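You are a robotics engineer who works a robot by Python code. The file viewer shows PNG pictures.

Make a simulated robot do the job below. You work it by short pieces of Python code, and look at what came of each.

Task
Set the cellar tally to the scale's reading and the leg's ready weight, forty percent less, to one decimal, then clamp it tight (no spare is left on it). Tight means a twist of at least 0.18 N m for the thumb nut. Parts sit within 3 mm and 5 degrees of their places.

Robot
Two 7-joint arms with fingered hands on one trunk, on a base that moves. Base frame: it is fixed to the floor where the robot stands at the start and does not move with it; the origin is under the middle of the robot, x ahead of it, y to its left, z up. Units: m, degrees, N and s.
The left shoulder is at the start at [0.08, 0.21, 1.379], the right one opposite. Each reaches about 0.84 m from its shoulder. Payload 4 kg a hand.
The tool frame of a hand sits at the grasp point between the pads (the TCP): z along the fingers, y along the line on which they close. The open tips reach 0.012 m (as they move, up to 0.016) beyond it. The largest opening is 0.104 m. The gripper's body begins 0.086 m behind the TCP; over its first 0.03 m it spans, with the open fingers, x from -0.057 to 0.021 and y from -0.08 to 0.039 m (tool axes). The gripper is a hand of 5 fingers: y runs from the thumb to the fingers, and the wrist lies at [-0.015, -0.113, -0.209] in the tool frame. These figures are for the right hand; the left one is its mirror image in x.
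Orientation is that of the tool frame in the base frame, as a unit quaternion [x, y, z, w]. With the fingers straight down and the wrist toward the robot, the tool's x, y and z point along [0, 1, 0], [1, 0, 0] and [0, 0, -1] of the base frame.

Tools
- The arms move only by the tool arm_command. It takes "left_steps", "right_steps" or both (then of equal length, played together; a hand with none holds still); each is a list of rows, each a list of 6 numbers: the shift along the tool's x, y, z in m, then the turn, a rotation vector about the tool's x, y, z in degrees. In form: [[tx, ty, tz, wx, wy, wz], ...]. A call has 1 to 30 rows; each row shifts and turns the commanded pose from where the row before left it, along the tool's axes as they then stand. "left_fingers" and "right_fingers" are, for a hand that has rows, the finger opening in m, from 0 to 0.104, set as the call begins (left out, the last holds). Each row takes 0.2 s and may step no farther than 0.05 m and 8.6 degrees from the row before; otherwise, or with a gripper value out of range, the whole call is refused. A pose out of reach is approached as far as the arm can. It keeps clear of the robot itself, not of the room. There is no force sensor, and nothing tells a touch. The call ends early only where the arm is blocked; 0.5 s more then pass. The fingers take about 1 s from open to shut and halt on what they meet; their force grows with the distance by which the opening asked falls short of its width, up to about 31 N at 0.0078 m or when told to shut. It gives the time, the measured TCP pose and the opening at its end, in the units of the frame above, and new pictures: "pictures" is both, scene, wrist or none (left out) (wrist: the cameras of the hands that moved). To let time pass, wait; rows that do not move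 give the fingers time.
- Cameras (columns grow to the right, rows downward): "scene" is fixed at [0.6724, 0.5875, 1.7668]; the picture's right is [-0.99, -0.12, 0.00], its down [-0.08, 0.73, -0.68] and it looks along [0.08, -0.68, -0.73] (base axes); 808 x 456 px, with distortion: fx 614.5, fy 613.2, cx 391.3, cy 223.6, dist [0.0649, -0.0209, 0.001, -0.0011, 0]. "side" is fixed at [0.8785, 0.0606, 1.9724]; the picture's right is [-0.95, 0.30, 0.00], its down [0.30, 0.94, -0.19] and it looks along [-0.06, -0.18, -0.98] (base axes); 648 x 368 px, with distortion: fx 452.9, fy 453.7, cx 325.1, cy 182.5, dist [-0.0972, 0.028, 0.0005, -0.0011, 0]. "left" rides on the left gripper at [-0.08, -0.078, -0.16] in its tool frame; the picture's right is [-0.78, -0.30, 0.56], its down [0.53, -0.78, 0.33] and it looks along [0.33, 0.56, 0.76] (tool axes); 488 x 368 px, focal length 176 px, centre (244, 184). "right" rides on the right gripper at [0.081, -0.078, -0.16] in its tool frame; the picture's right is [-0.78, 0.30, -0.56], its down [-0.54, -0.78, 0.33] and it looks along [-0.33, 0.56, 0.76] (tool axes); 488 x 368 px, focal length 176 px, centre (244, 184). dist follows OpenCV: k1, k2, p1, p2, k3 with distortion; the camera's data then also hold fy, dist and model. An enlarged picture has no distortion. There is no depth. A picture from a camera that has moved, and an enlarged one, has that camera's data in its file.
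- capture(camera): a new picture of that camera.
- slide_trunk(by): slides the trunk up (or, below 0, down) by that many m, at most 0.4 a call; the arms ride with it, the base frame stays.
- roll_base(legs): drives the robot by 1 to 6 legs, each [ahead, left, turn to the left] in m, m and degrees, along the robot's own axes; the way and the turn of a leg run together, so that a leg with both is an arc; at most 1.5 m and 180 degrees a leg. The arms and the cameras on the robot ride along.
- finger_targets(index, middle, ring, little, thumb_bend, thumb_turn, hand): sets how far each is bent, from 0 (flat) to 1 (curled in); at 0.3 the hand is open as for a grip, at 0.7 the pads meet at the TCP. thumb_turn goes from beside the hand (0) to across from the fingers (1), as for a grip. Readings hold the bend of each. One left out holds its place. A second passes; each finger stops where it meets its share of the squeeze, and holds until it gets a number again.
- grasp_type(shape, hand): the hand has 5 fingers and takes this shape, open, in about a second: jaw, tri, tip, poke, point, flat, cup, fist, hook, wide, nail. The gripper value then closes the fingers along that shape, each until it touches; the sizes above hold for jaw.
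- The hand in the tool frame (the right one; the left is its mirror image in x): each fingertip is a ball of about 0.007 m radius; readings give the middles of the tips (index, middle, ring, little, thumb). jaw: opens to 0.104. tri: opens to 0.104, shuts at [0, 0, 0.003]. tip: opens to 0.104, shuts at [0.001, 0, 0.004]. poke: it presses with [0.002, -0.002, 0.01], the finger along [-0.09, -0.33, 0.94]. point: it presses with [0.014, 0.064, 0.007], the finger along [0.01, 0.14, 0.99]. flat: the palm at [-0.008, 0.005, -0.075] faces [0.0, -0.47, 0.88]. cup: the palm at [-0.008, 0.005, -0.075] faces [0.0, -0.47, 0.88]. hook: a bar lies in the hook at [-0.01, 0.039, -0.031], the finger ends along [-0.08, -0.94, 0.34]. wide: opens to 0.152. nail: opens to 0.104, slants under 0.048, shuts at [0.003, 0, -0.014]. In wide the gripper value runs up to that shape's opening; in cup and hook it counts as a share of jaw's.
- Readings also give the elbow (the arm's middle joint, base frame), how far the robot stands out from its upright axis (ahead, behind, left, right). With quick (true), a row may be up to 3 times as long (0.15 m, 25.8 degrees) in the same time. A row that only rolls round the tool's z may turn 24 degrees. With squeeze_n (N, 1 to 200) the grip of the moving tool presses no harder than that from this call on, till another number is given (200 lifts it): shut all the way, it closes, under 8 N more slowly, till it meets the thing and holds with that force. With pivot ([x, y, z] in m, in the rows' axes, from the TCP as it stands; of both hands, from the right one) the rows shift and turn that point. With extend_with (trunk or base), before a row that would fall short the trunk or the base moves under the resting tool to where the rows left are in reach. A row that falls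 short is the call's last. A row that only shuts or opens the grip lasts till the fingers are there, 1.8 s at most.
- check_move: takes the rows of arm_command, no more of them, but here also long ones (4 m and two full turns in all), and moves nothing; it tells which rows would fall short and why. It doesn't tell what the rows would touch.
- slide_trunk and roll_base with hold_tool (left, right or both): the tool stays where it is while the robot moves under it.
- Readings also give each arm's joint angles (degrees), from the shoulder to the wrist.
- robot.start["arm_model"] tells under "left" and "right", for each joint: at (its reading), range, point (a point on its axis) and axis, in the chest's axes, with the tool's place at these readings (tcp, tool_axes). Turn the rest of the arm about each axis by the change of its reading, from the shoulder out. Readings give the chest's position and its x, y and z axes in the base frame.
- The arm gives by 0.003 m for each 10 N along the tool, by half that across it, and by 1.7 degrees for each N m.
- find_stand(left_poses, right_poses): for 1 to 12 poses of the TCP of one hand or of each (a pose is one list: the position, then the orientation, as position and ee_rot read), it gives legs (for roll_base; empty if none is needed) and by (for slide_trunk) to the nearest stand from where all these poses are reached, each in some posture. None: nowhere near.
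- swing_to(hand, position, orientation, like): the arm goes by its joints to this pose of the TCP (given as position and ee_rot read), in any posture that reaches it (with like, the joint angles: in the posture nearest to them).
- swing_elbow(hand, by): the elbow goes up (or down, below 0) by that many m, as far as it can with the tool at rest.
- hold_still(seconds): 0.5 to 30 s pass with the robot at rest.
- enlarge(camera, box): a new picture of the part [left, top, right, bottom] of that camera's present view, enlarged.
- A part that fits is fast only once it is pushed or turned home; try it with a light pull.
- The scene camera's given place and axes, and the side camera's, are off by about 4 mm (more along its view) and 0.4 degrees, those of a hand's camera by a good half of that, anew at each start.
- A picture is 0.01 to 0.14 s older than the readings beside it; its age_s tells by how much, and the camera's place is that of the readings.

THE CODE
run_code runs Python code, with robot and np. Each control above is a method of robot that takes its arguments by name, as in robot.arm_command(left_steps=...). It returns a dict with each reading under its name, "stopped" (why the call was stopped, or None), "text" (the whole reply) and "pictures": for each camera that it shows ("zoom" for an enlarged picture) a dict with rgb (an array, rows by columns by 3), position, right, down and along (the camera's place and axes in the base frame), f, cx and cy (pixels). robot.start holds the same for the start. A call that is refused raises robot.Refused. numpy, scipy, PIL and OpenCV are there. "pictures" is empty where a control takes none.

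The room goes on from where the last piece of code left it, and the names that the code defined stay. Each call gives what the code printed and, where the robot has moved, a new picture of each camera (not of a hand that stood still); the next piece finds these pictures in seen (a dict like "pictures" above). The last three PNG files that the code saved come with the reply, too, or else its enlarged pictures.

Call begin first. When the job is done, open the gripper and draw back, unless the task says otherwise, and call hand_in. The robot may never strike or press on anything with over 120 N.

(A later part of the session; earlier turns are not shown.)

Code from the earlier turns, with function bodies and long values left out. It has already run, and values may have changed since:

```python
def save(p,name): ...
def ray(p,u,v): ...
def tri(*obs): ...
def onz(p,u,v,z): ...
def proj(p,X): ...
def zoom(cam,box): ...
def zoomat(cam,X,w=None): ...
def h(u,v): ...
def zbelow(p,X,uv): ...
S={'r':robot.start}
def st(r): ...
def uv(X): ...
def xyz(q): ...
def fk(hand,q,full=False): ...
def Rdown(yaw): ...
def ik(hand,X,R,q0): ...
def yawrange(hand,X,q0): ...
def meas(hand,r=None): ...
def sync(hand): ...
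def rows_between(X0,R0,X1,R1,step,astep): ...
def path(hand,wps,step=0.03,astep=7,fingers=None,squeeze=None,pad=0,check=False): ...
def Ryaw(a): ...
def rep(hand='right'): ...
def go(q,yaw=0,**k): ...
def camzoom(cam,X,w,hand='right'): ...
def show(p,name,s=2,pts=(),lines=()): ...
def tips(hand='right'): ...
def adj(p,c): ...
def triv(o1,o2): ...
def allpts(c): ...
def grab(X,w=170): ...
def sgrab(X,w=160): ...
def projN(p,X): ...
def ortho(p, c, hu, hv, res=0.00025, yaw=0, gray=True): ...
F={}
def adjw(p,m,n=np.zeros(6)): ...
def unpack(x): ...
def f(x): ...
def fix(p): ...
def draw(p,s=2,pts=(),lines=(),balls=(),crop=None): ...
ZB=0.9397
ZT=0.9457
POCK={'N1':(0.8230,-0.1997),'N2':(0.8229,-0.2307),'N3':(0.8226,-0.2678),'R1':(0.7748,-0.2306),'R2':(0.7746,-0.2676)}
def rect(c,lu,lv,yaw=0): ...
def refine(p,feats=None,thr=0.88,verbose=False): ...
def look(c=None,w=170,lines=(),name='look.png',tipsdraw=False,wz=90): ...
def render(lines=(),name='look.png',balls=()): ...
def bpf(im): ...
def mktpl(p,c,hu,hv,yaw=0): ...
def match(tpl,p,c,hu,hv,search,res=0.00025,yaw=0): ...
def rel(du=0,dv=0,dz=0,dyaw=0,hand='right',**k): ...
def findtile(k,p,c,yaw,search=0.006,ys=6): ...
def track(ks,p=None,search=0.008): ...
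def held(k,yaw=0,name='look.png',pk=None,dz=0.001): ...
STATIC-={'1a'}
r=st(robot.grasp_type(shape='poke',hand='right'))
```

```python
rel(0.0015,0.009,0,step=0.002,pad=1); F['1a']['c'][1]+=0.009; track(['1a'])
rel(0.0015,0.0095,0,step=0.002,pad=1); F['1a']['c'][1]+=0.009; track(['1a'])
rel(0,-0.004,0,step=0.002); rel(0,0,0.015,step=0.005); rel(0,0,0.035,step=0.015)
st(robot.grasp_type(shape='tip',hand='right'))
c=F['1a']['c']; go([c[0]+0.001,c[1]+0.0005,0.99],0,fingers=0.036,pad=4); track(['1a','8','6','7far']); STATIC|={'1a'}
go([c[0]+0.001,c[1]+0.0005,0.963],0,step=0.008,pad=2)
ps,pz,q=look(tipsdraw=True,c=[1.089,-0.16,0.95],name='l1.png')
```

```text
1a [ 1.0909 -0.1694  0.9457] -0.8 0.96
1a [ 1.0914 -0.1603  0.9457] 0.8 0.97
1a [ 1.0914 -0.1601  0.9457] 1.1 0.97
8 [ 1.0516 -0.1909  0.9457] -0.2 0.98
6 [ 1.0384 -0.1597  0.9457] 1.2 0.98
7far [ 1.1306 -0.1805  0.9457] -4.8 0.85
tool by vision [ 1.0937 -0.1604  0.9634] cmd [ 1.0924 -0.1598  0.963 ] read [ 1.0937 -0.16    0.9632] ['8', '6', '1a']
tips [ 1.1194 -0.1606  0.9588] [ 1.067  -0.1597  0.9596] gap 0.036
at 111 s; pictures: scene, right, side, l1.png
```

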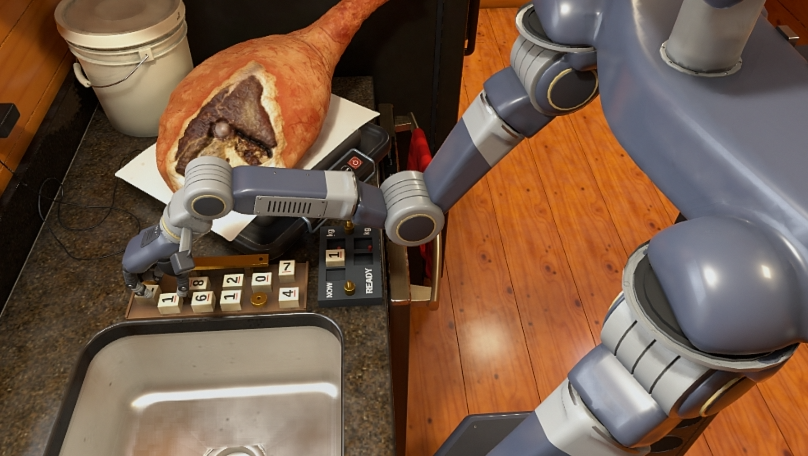

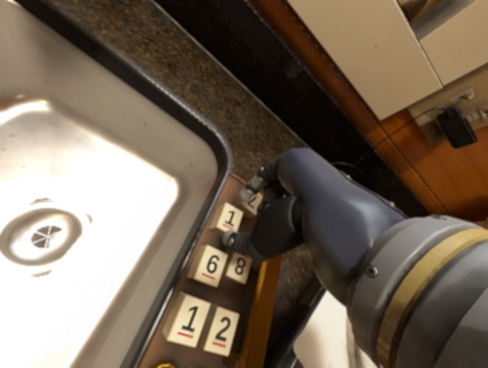

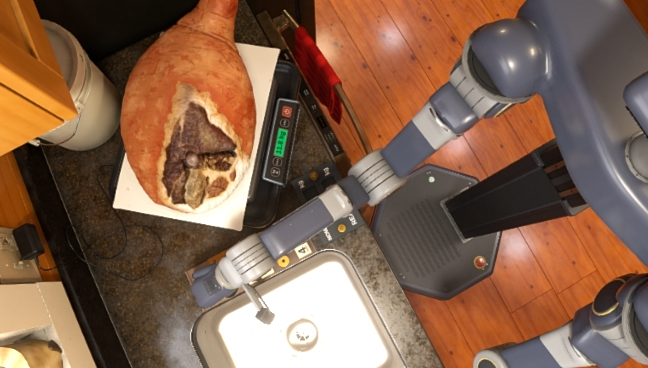

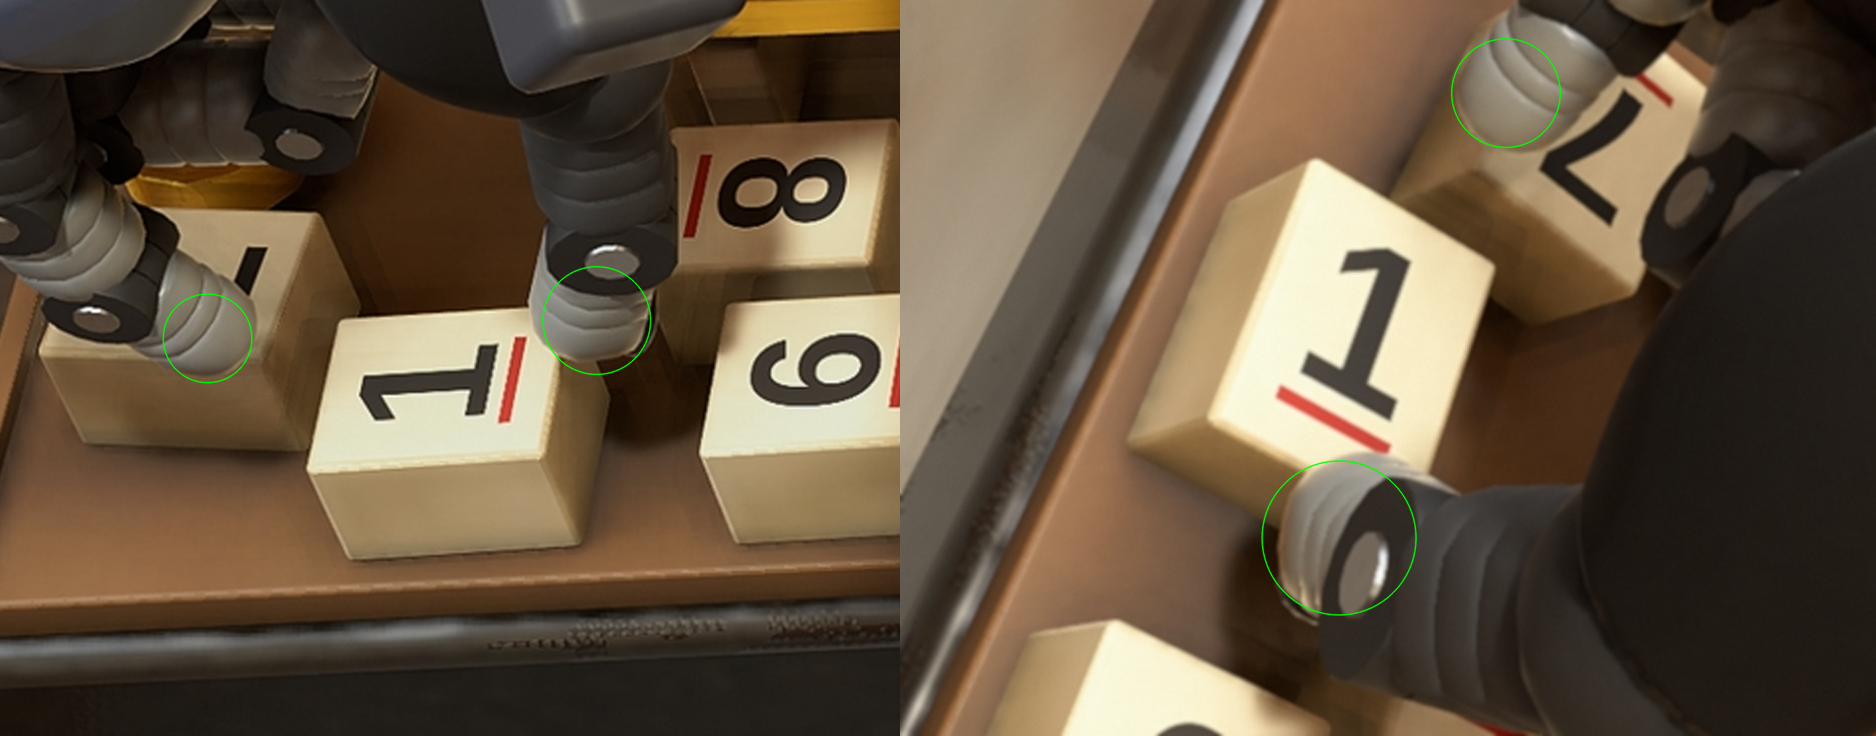

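```python
def pinch():
    rel(fingers=0.0,squeeze=8,pad=5); print('gap',S['r']['right_finger_gap'])
rel(-0.0015,0.0012,-0.005,step=0.003); rel(0,0,-0.0138,step=0.003,pad=1)
STATIC-={'1a'}; track(['1a','6']); look(tipsdraw=True,c=[1.089,-0.16,0.95],name='l1.png')
pinch()
rel(0,0,0.015,step=0.005); rel(0,0,0.04,step=0.015)
go([0.823,-0.199,1.0],0,step=0.025); go([0.823,-0.199,0.976],0,step=0.012,pad=2); rep()
held('1a',pk='N1',name='l2.png')
```

```text
1a [ 1.0914 -0.1601  0.9457] 0.9 0.98
6 [ 1.0384 -0.1597  0.9457] 1.0 0.98
tool by vision [ 1.0919 -0.1591  0.9433] cmd [ 1.0909 -0.1586  0.9442] read [ 1.0916 -0.1589  0.9432] ['6']
tips [ 1.1176 -0.1592  0.9386] [ 1.0652 -0.1583  0.9395] gap 0.0359
gap 0.0278
right uv [ 0.8234 -0.1993  0.9769] yaw -0.06 err mm [ 0.4 -0.3  0.9] rot err [ 0.01  0.16 -0.06] gap 0.0277 q [-6.3, -3.3, 0.5, 125.1, -3.8, -85.1, 5.4] chest [0.421, 0.0485, 1.3095]
tool by vision [ 0.8234 -0.1986  0.9772] cmd [ 0.823 -0.199  0.976] read [ 0.8234 -0.1993  0.9769] ['W', 'NO', 'DY', 'RE']
tips [ 0.8443 -0.1993  0.9726] [ 0.803  -0.2002  0.9735] gap 0.0277
tile top [ 0.824  -0.2002  0.9785] miss mm 0.2 yaw 1.42 1.4 score 0.95 0.94 rel tool [ 0.0006 -0.0016  0.0013]
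to pocket mm [-1.04  0.46] bottom above board 18.1
at 120 s; pictures: scene, right, side, l1.png, l2.png
```

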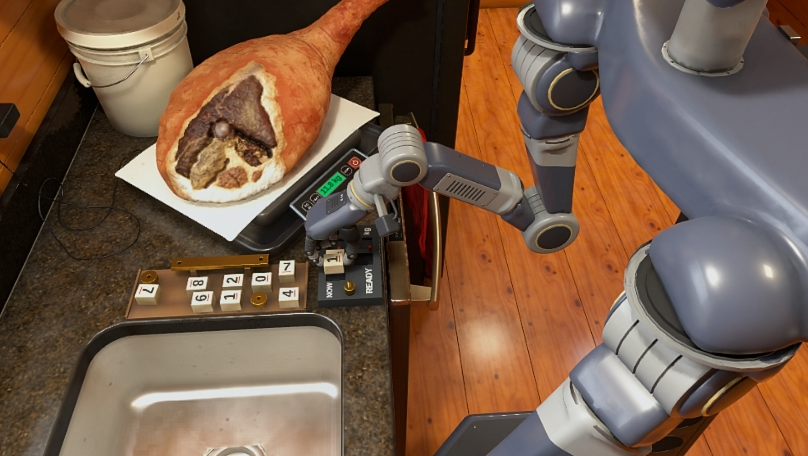

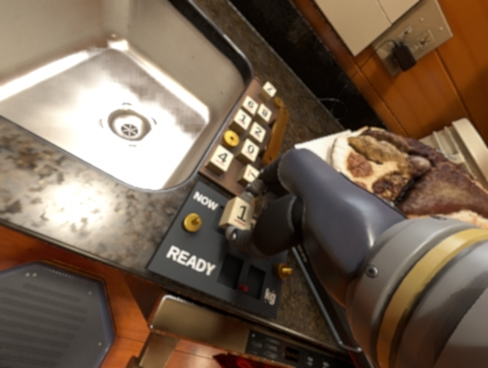

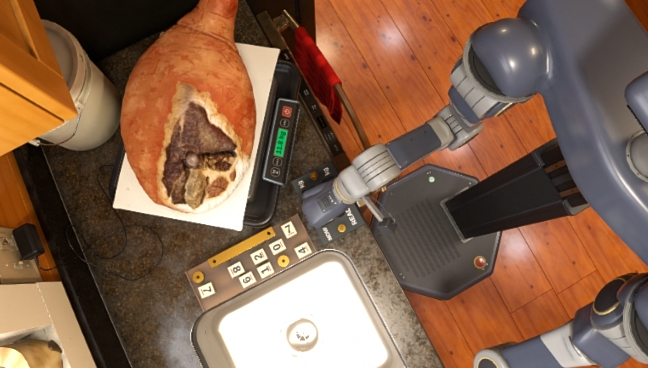

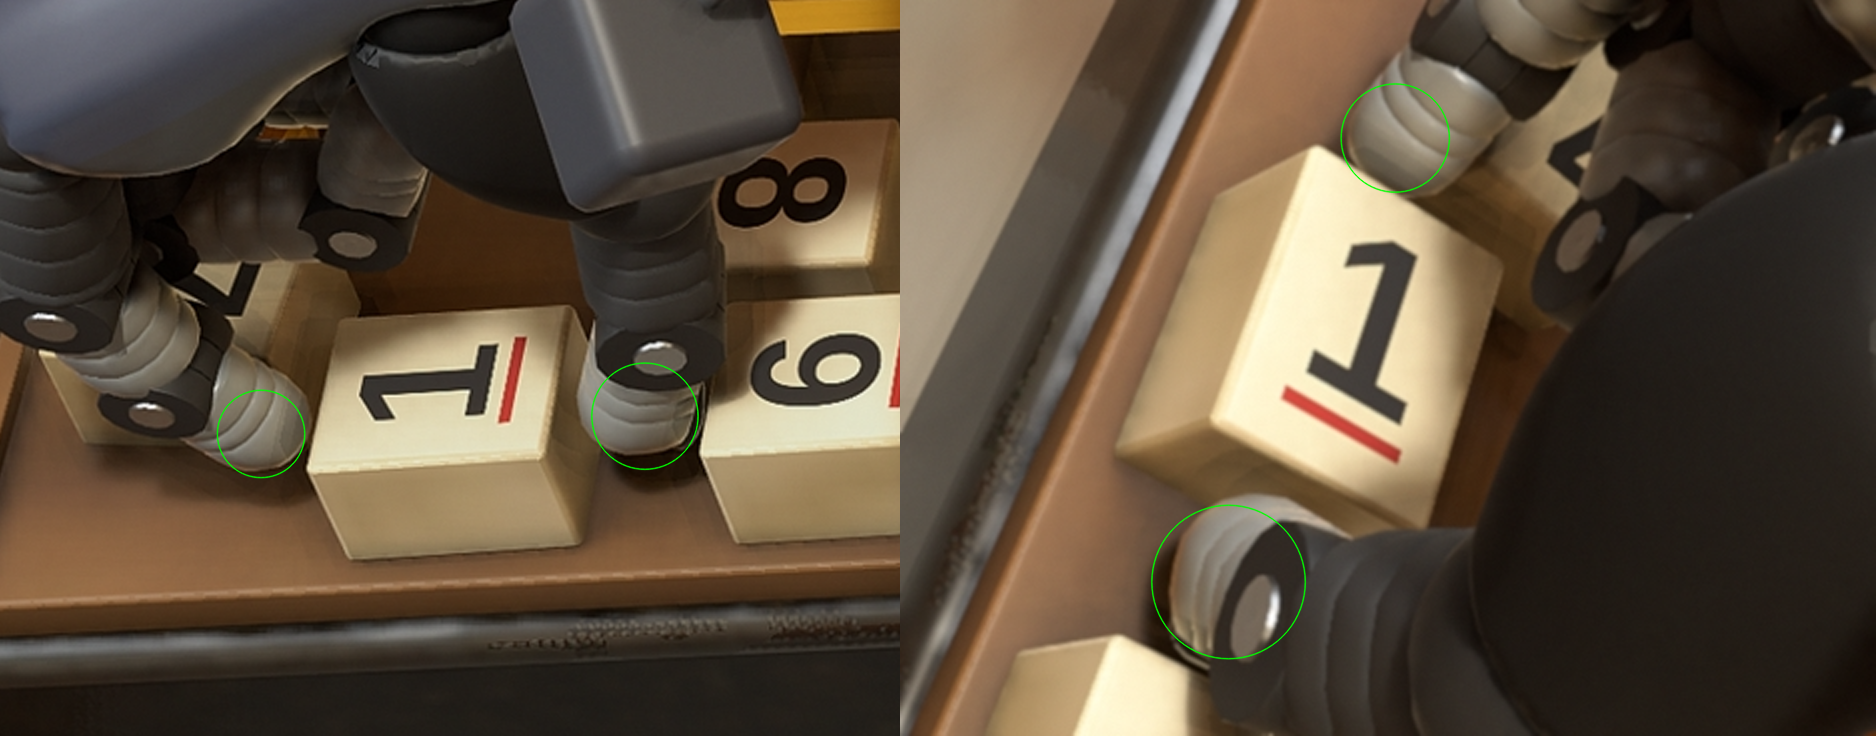

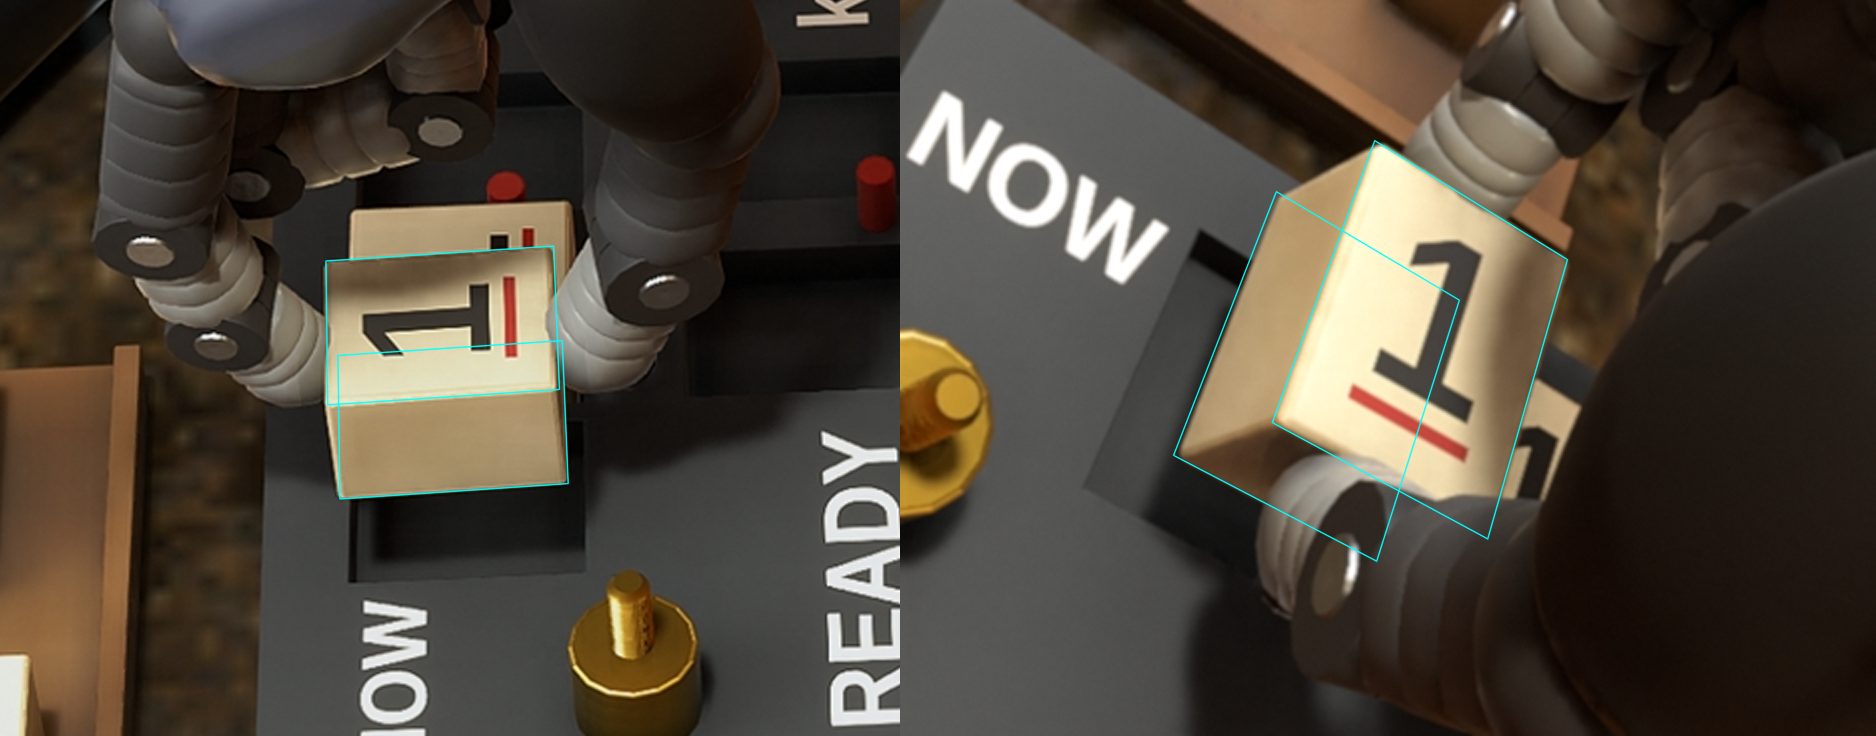

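```python
def seat(k,pk,yaw0=0,ztop=0.9565):
    for it in range(4):
        c,a=S['tile']; d=np.array(POCK[pk])-c[:2]; hb=c[2]-0.0207-ZB
        if it and np.abs(d).max()<0.00035 and abs(a-yaw0+0.1)<0.7 and hb<0.0025: break
        rel(d[0],d[1],0,-0.1-(a-yaw0),step=0.004); rel(0,0,0.0015-hb,step=0.003,pad=2); held(k,yaw=yaw0,pk=pk,name='l1.png')
    c,a=S['tile']; d=np.array(POCK[pk])-c[:2]
    if np.abs(d).max()>0.0006: raise RuntimeError('not aligned')
    rel(0,0,ztop-c[2],step=0.0015,pad=2); held(k,yaw=yaw0,pk=pk,name='l2.png'); rep()
seat('1a','N1')
```

```text
tool by vision [ 0.8234 -0.1976  0.9602] cmd [ 0.822  -0.1985  0.9594] read [ 0.8234 -0.1989  0.9604] ['W', 'NO', 'DY', 'RE']
tips [ 0.8443 -0.1988  0.9555] [ 0.803  -0.1987  0.9566] gap 0.0277
tile top [ 0.8233 -0.2     0.9617] miss mm 0.18 yaw 0.1 -0.1 score 0.96 0.95 rel tool [-0.0002 -0.0024  0.0015]
to pocket mm [-0.26  0.28] bottom above board 1.3
tool by vision [ 0.8221 -0.1976  0.9532] cmd [ 0.822  -0.1985  0.9541] read [ 0.8226 -0.1984  0.9532] ['W', 'NO', 'DY', 'RE']
tips [ 0.843  -0.1989  0.9484] [ 0.8017 -0.1986  0.9495] gap 0.0277
tile top [ 0.8231 -0.2001  0.956 ] miss mm 0.19 yaw 0.1 -0.0 score 0.96 0.95 rel tool [ 0.0009 -0.0026  0.0028]
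to pocket mm [-0.05  0.43] bottom above board -4.4
right uv [ 0.8226 -0.1984  0.9532] yaw -1.53 err mm [ 0.6  0.1 -0.9] rot err [-0.13  0.34 -0.02] gap 0.0277 q [-6.6, -6.5, 0.0, 122.6, -5.3, -79.7, 7.7] chest [0.421, 0.0485, 1.3095]
at 124 s; pictures: scene, right, side, l1.png, l2.png
```

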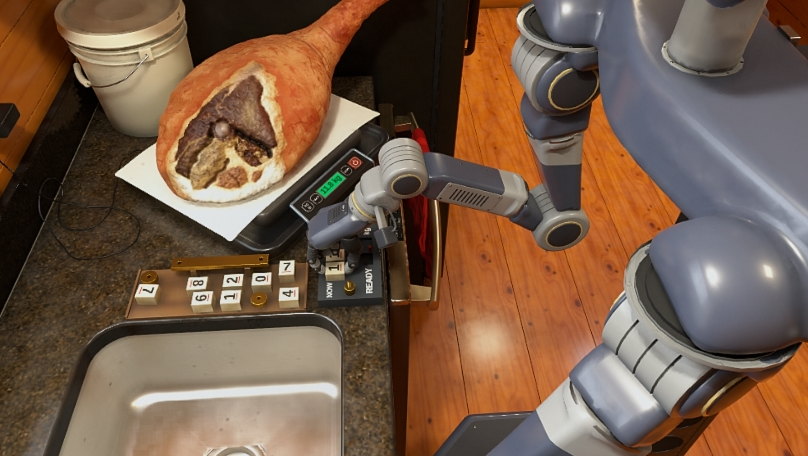

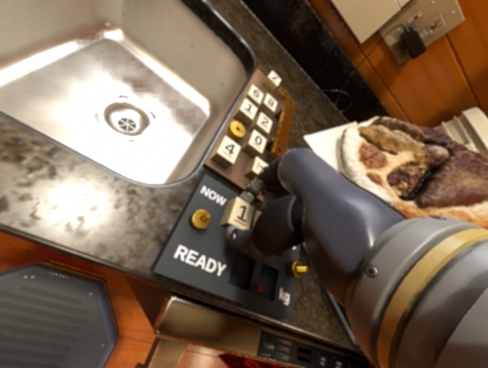

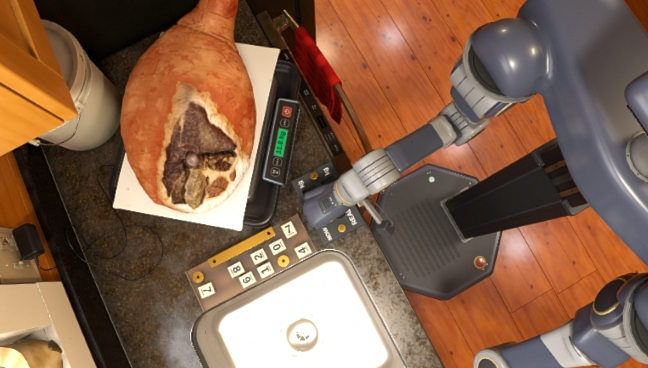

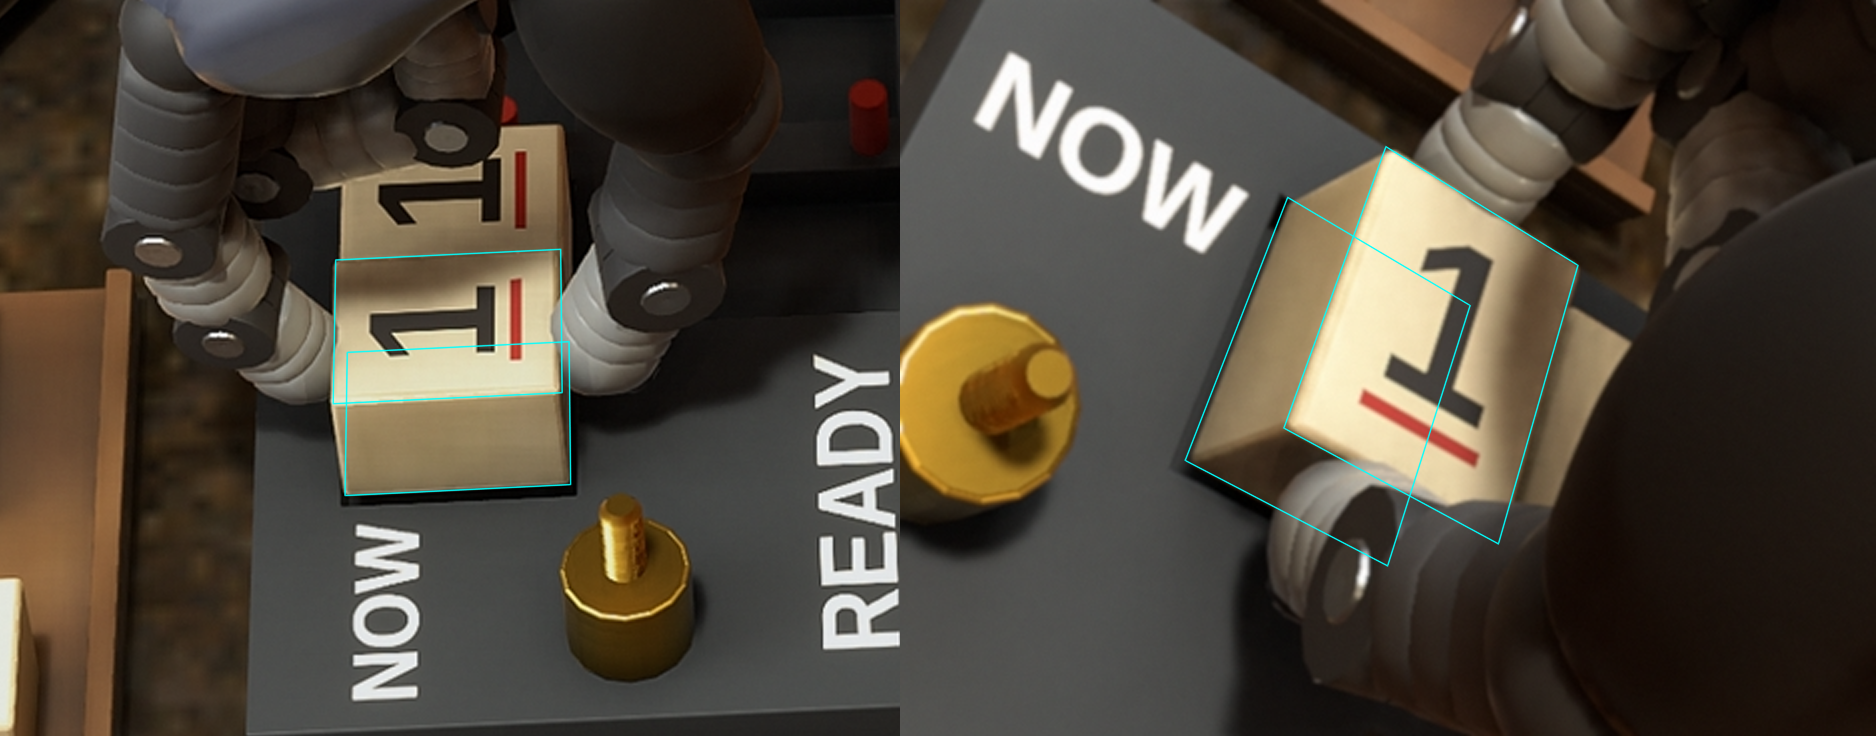

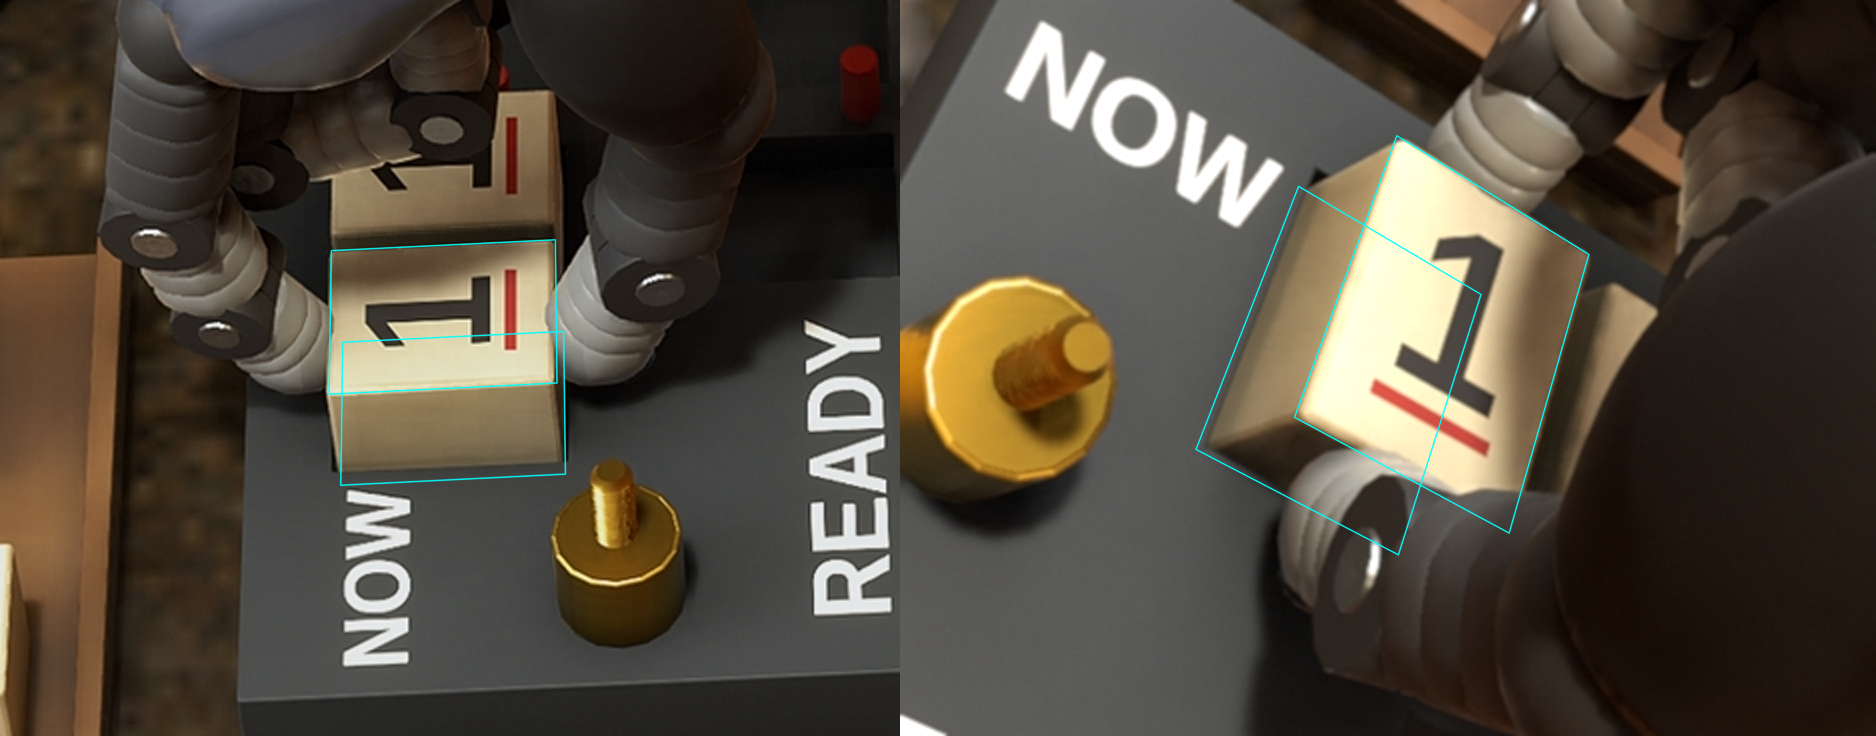

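```python
def release(k,pk,yaw0=0,g=0.037):
    rel(fingers=g,pad=4); c,a=held(k,yaw=yaw0,pk=pk,name='l2.png',dz=0.0015); F[k]['c'],F[k]['yaw']=c,a; STATIC.add(k)
    rel(0,0,0.015,step=0.005); rel(0,0,0.04,step=0.02)
rel(0,0,-0.002,step=0.0015,pad=1); release('1a','N1')
go([0.80,-0.10,1.01],0,pad=1); rep()
print(path('right',[(xyz([0.80,-0.10,1.01]),Ryaw(-90)),(xyz([0.80,-0.10,0.94]),Ryaw(-90))],check=True))
print(path('right',[(xyz([0.80,-0.10,1.01]),Ryaw(90)),(xyz([0.80,-0.10,0.94]),Ryaw(90))],check=True))
ps=fix(sgrab([0.80,-0.10,0.92],135)); pw=grab([0.79,-0.12,0.92],150); q,n=refine(pw); print(q.get('used'))
best=[]
for z in np.arange(0.910,0.926,0.001):
    a_=bpf(ortho(ps,(0.79,-0.11,z),0.02,0.015)); b_=bpf(ortho(q,(0.79,-0.11,z),0.02,0.015)); best.append((round(z,3),round(float(np.corrcoef(a_.ravel(),b_.ravel())[0,1]),2)))
print(best)
```

```text
tool by vision [ 0.8226 -0.1987  0.9538] cmd [ 0.822  -0.1985  0.9521] read [ 0.8234 -0.1997  0.9527] ['W', 'NO', 'DY', 'RE']
tips [ 0.8484 -0.1998  0.9501] [ 0.7959 -0.1978  0.9511] gap 0.0359
tile top [ 0.8228 -0.2002  0.9534] miss mm 0.17 yaw 0.04 -0.13 score 0.96 0.96 rel tool [ 0.0002 -0.0015 -0.0004]
to pocket mm [0.22 0.5 ] bottom above board -7.0
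right uv [ 0.8003 -0.1007  1.0076] yaw -0.22 err mm [ 0.3 -0.7 -2.4] rot err [ 0.09  0.07 -0.22] gap 0.036 q [-20.3, 4.3, -13.3, 126.1, -19.0, -98.0, 26.4] chest [0.421, 0.0486, 1.3095]
every row is in reach
right fingertips at the last pose, as now bent (base frame): [[0.811, 0.018, 0.935], [0.796, 0.045, 0.987], [0.78, 0.046, 0.995], [0.769, 0.045, 1.001], [0.801, 0.069, 0.936]]
every row is in reach
right fingertips at the last pose, as now bent (base frame): [[0.801, 0.069, 0.935], [0.816, 0.041, 0.987], [0.832, 0.041, 0.995], [0.843, 0.042, 1.001], [0.811, 0.018, 0.936]]
['DY', 'RE']
[(np.float64(0.91), -0.05), (np.float64(0.911), 0.13), (np.float64(0.912), 0.35), (np.float64(0.913), 0.59), (np.float64(0.914), 0.81), (np.float64(0.915), 0.93), (np.float64(0.916), 0.92), (np.float64(0.917), 0.78), (np.float64(0.918), 0.55), (np.float64(0.919), 0.29), (np.float64(0.92), 0.09), (np.float64(0.921), -0.04), (np.float64(0.922), -0.12), (np.float64(0.923), -0.15), (np.float64(0.924), -0.14), (np.float64(0.925), -0.1), (np.float64(0.926), -0.05)]
at 130 s; pictures: scene, right, side, l2.png
```

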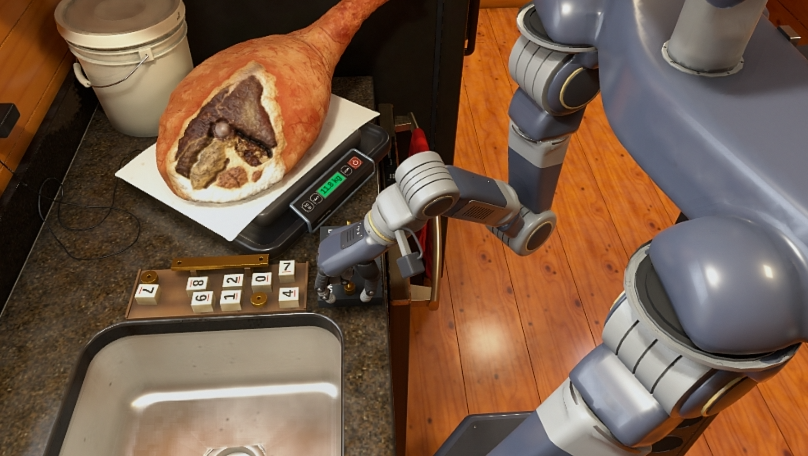

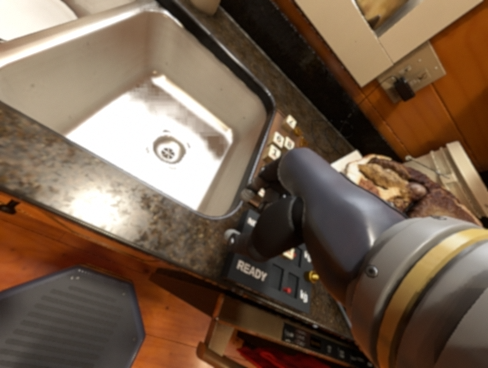

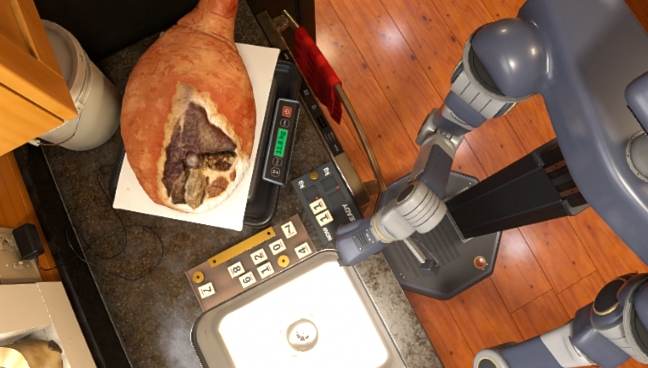

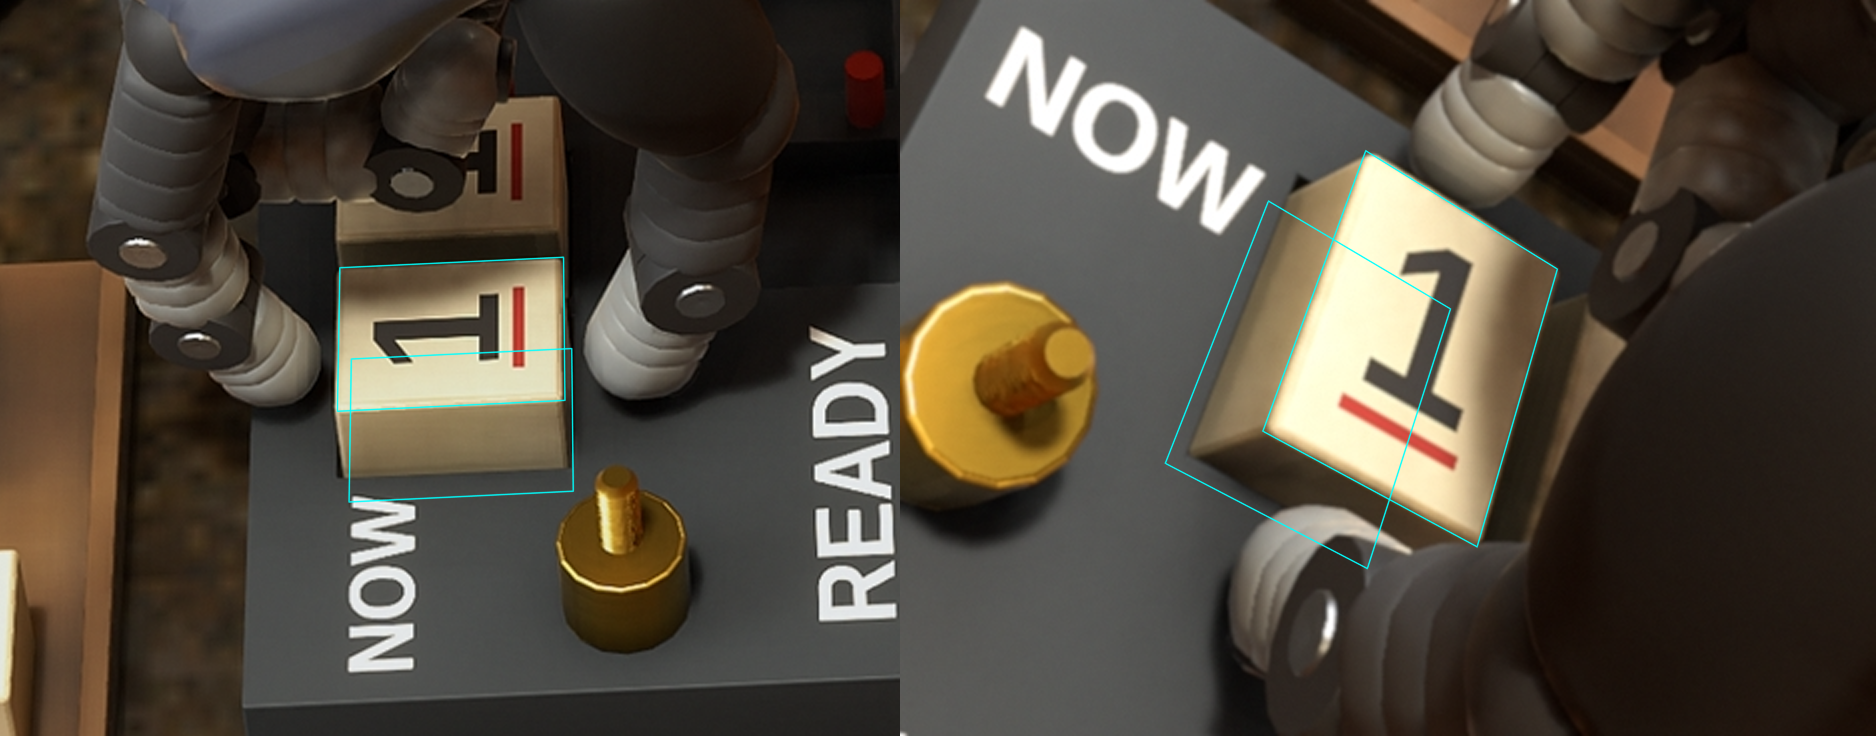

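```python
ZC=0.9155
def approach(k,yaw=0,g=0.037,zt=None,off=(0,0),name='l1.png'):
    c=F[k]['c'].copy(); zt=c[2]
    go([c[0],c[1],zt+0.05],yaw,fingers=g,pad=1); go([c[0],c[1],zt+0.018],yaw,step=0.008,pad=2)
    ps,pz,q=look(tipsdraw=True,c=c+[0,0,0.005],name=name); Xv=uv(q['tool'][0])
    rel(c[0]+off[0]-Xv[0],c[1]+off[1]-Xv[1],0,pad=1); return Xv
go([0.90,-0.15,1.01],0)
Xv=approach('8',off=(0,0.001)); rel(0,0,ZT-0.0015-Xv[2],step=0.003,pad=1)
look(tipsdraw=True,c=[1.05,-0.19,0.95],name='l1.png'); STATIC-={'8'}
pinch(); rel(0,0,0.015,step=0.005); rel(0,0,0.045,step=0.015,pad=1)
held('8',name='l2.png')
```

```text
tool by vision [ 1.0519 -0.1915  0.962 ] cmd [ 1.0516 -0.1909  0.9637] read [ 1.0518 -0.1913  0.962 ] ['2', '8', '6', '1c']
tips [ 1.0778 -0.1919  0.9584] [ 1.0252 -0.1912  0.9593] gap 0.036
tool by vision [ 1.0512 -0.1899  0.9429] cmd [ 1.0512 -0.1892  0.9459] read [ 1.0515 -0.189   0.943 ] ['2', '8', '6', '1c']
tips [ 1.0771 -0.1903  0.9392] [ 1.0245 -0.1896  0.9401] gap 0.036
gap 0.0278
tool by vision [ 1.0539 -0.189   1.0039] cmd [ 1.0512 -0.1892  1.0059] read [ 1.0539 -0.188   1.0042] ['2', '6', '1c']
tips [ 1.075  -0.1894  1.    ] [ 1.0333 -0.1888  1.0012] gap 0.0278
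tile top [ 1.0539 -0.1903  1.0051] miss mm 0.27 yaw 0.21 0.07 score 0.95 0.93 rel tool [ 0.     -0.0013  0.0012]
at 140 s; pictures: scene, right, side, l1.png, l2.png
```

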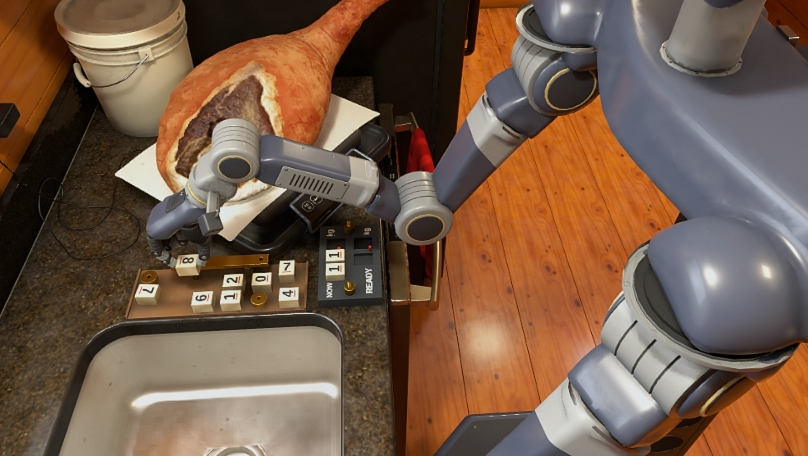

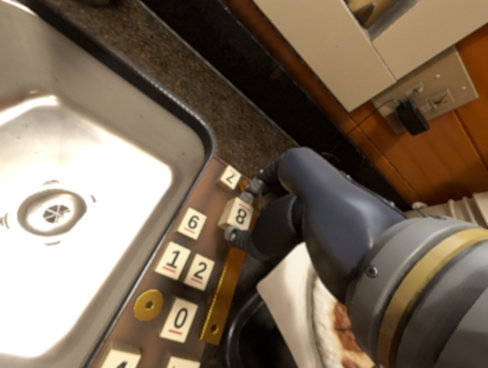

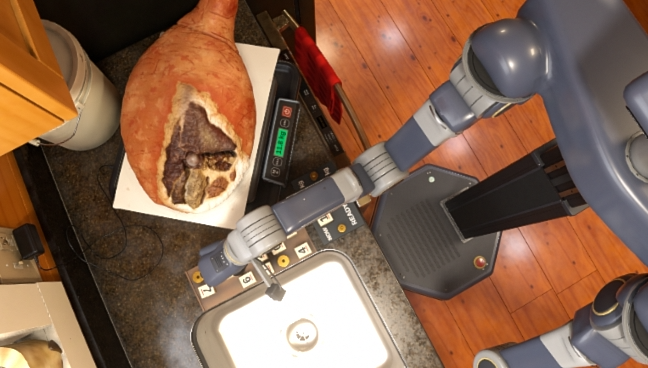

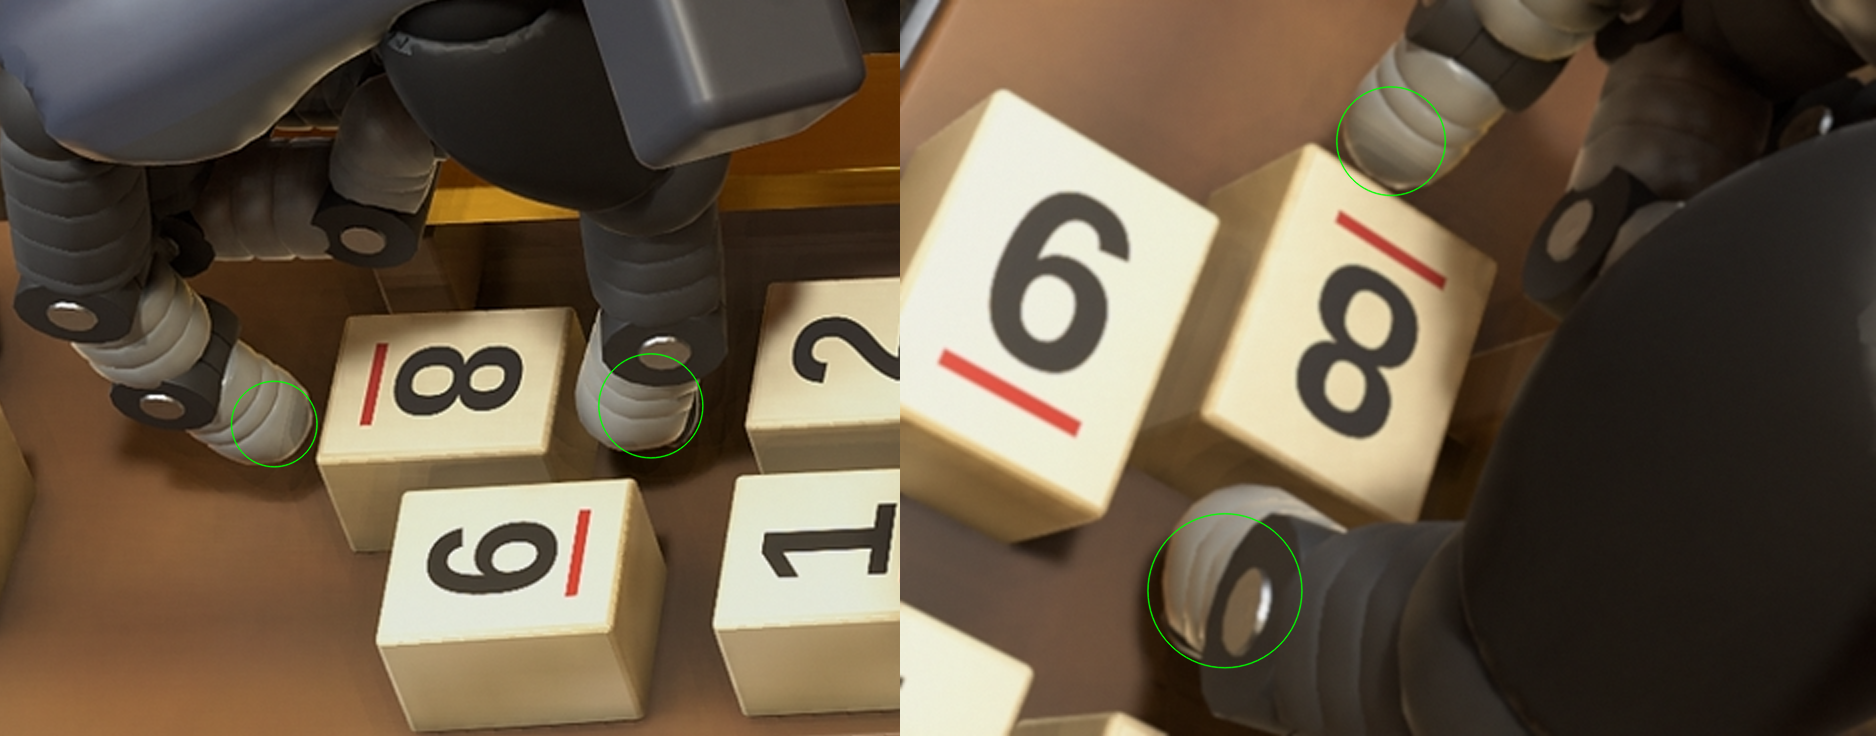

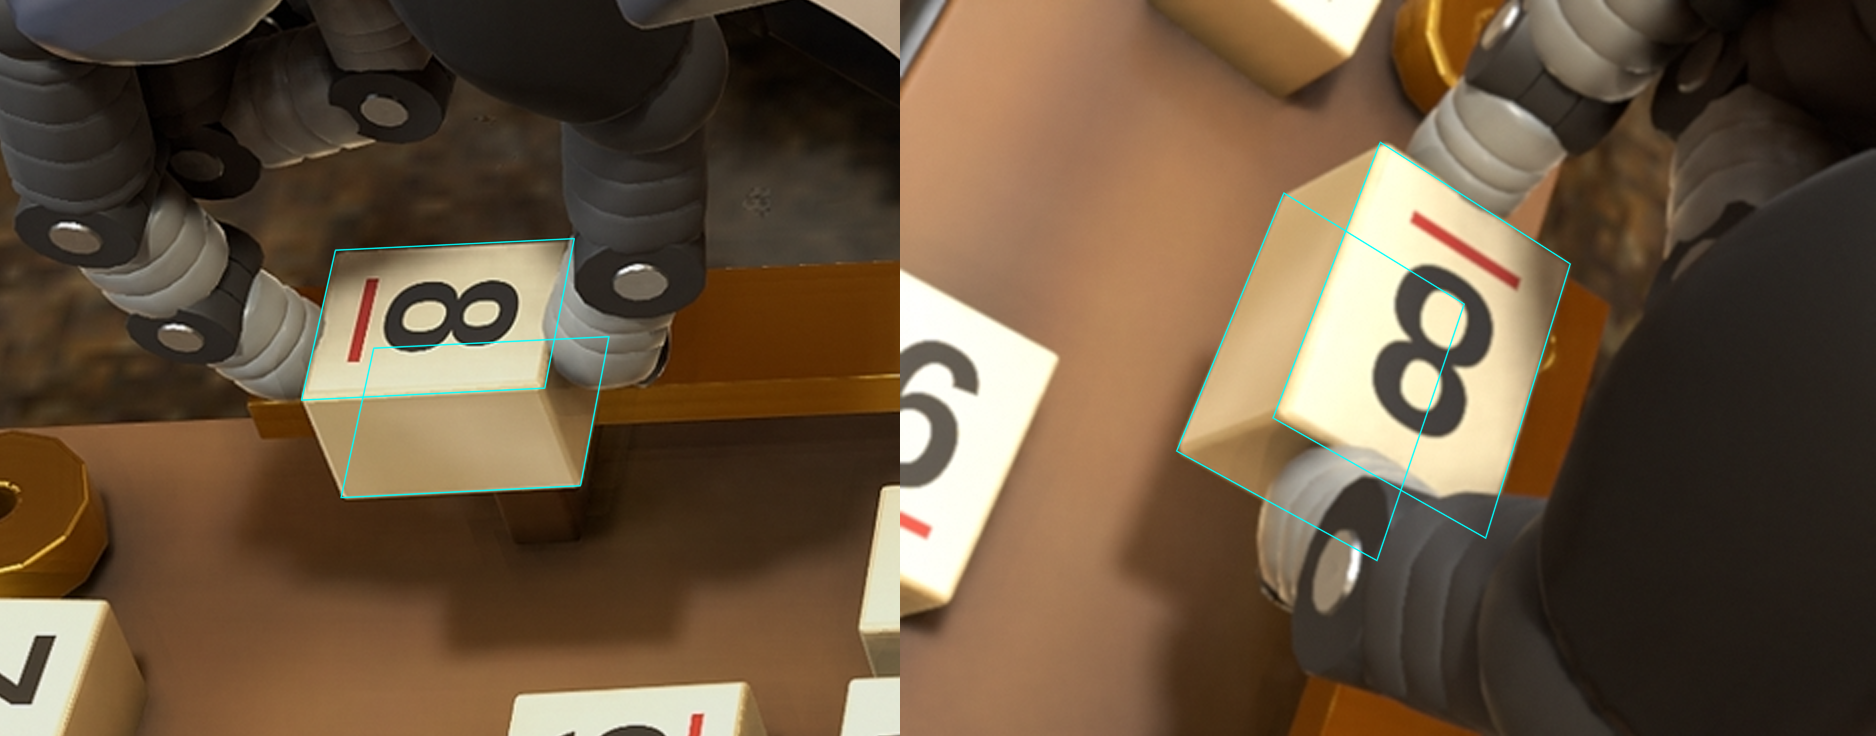

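```python
go([0.82,-0.17,1.005],0,step=0.025); go([0.792,-0.085,1.0],0,step=0.02); go([0.792,-0.085,0.96],0,step=0.015)
go([0.792,-0.085,0.96],-90,astep=6,pad=1); rep(); print(S['r']['right_elbow'], uv(S['r']['right_elbow']))
go([0.792,-0.085,0.942],-90,step=0.006,pad=2); rep()
held('8',yaw=-90,name='l2.png')
```

```text
right uv [ 0.7932 -0.0863  0.9587] yaw -89.76 err mm [ 1.2 -1.3 -1.3] rot err [-0.24 -0.09  0.24] gap 0.0249 q [-82.5, 37.6, 58.2, 87.7, -71.7, -115.4, 95.8] chest [0.4223, 0.0492, 1.3106]
[0.5121, 0.0287, 1.0673] [ 0.5091 -0.0624  1.0673]
right uv [ 0.7934 -0.0843  0.9424] yaw -89.65 err mm [1.4 0.7 0.4] rot err [-0.24 -0.09  0.35] gap 0.0249 q [-85.6, 39.0, 64.8, 86.0, -73.5, -110.7, 97.2] chest [0.4224, 0.0493, 1.3102]
tool by vision [ 0.7934 -0.0843  0.9424] cmd [ 0.792 -0.085  0.942] read [ 0.7934 -0.0843  0.9424] None
tips [ 0.7931 -0.1055  0.9387] [ 0.7947 -0.0634  0.9391] gap 0.0249
tile top [ 0.7949 -0.0827  0.9429] miss mm 4.2 yaw -84.0 -90.74 score 0.39 0.78 rel tool [0.0015 0.0017 0.0005]
at 150 s; pictures: scene, right, side, l2.png
```

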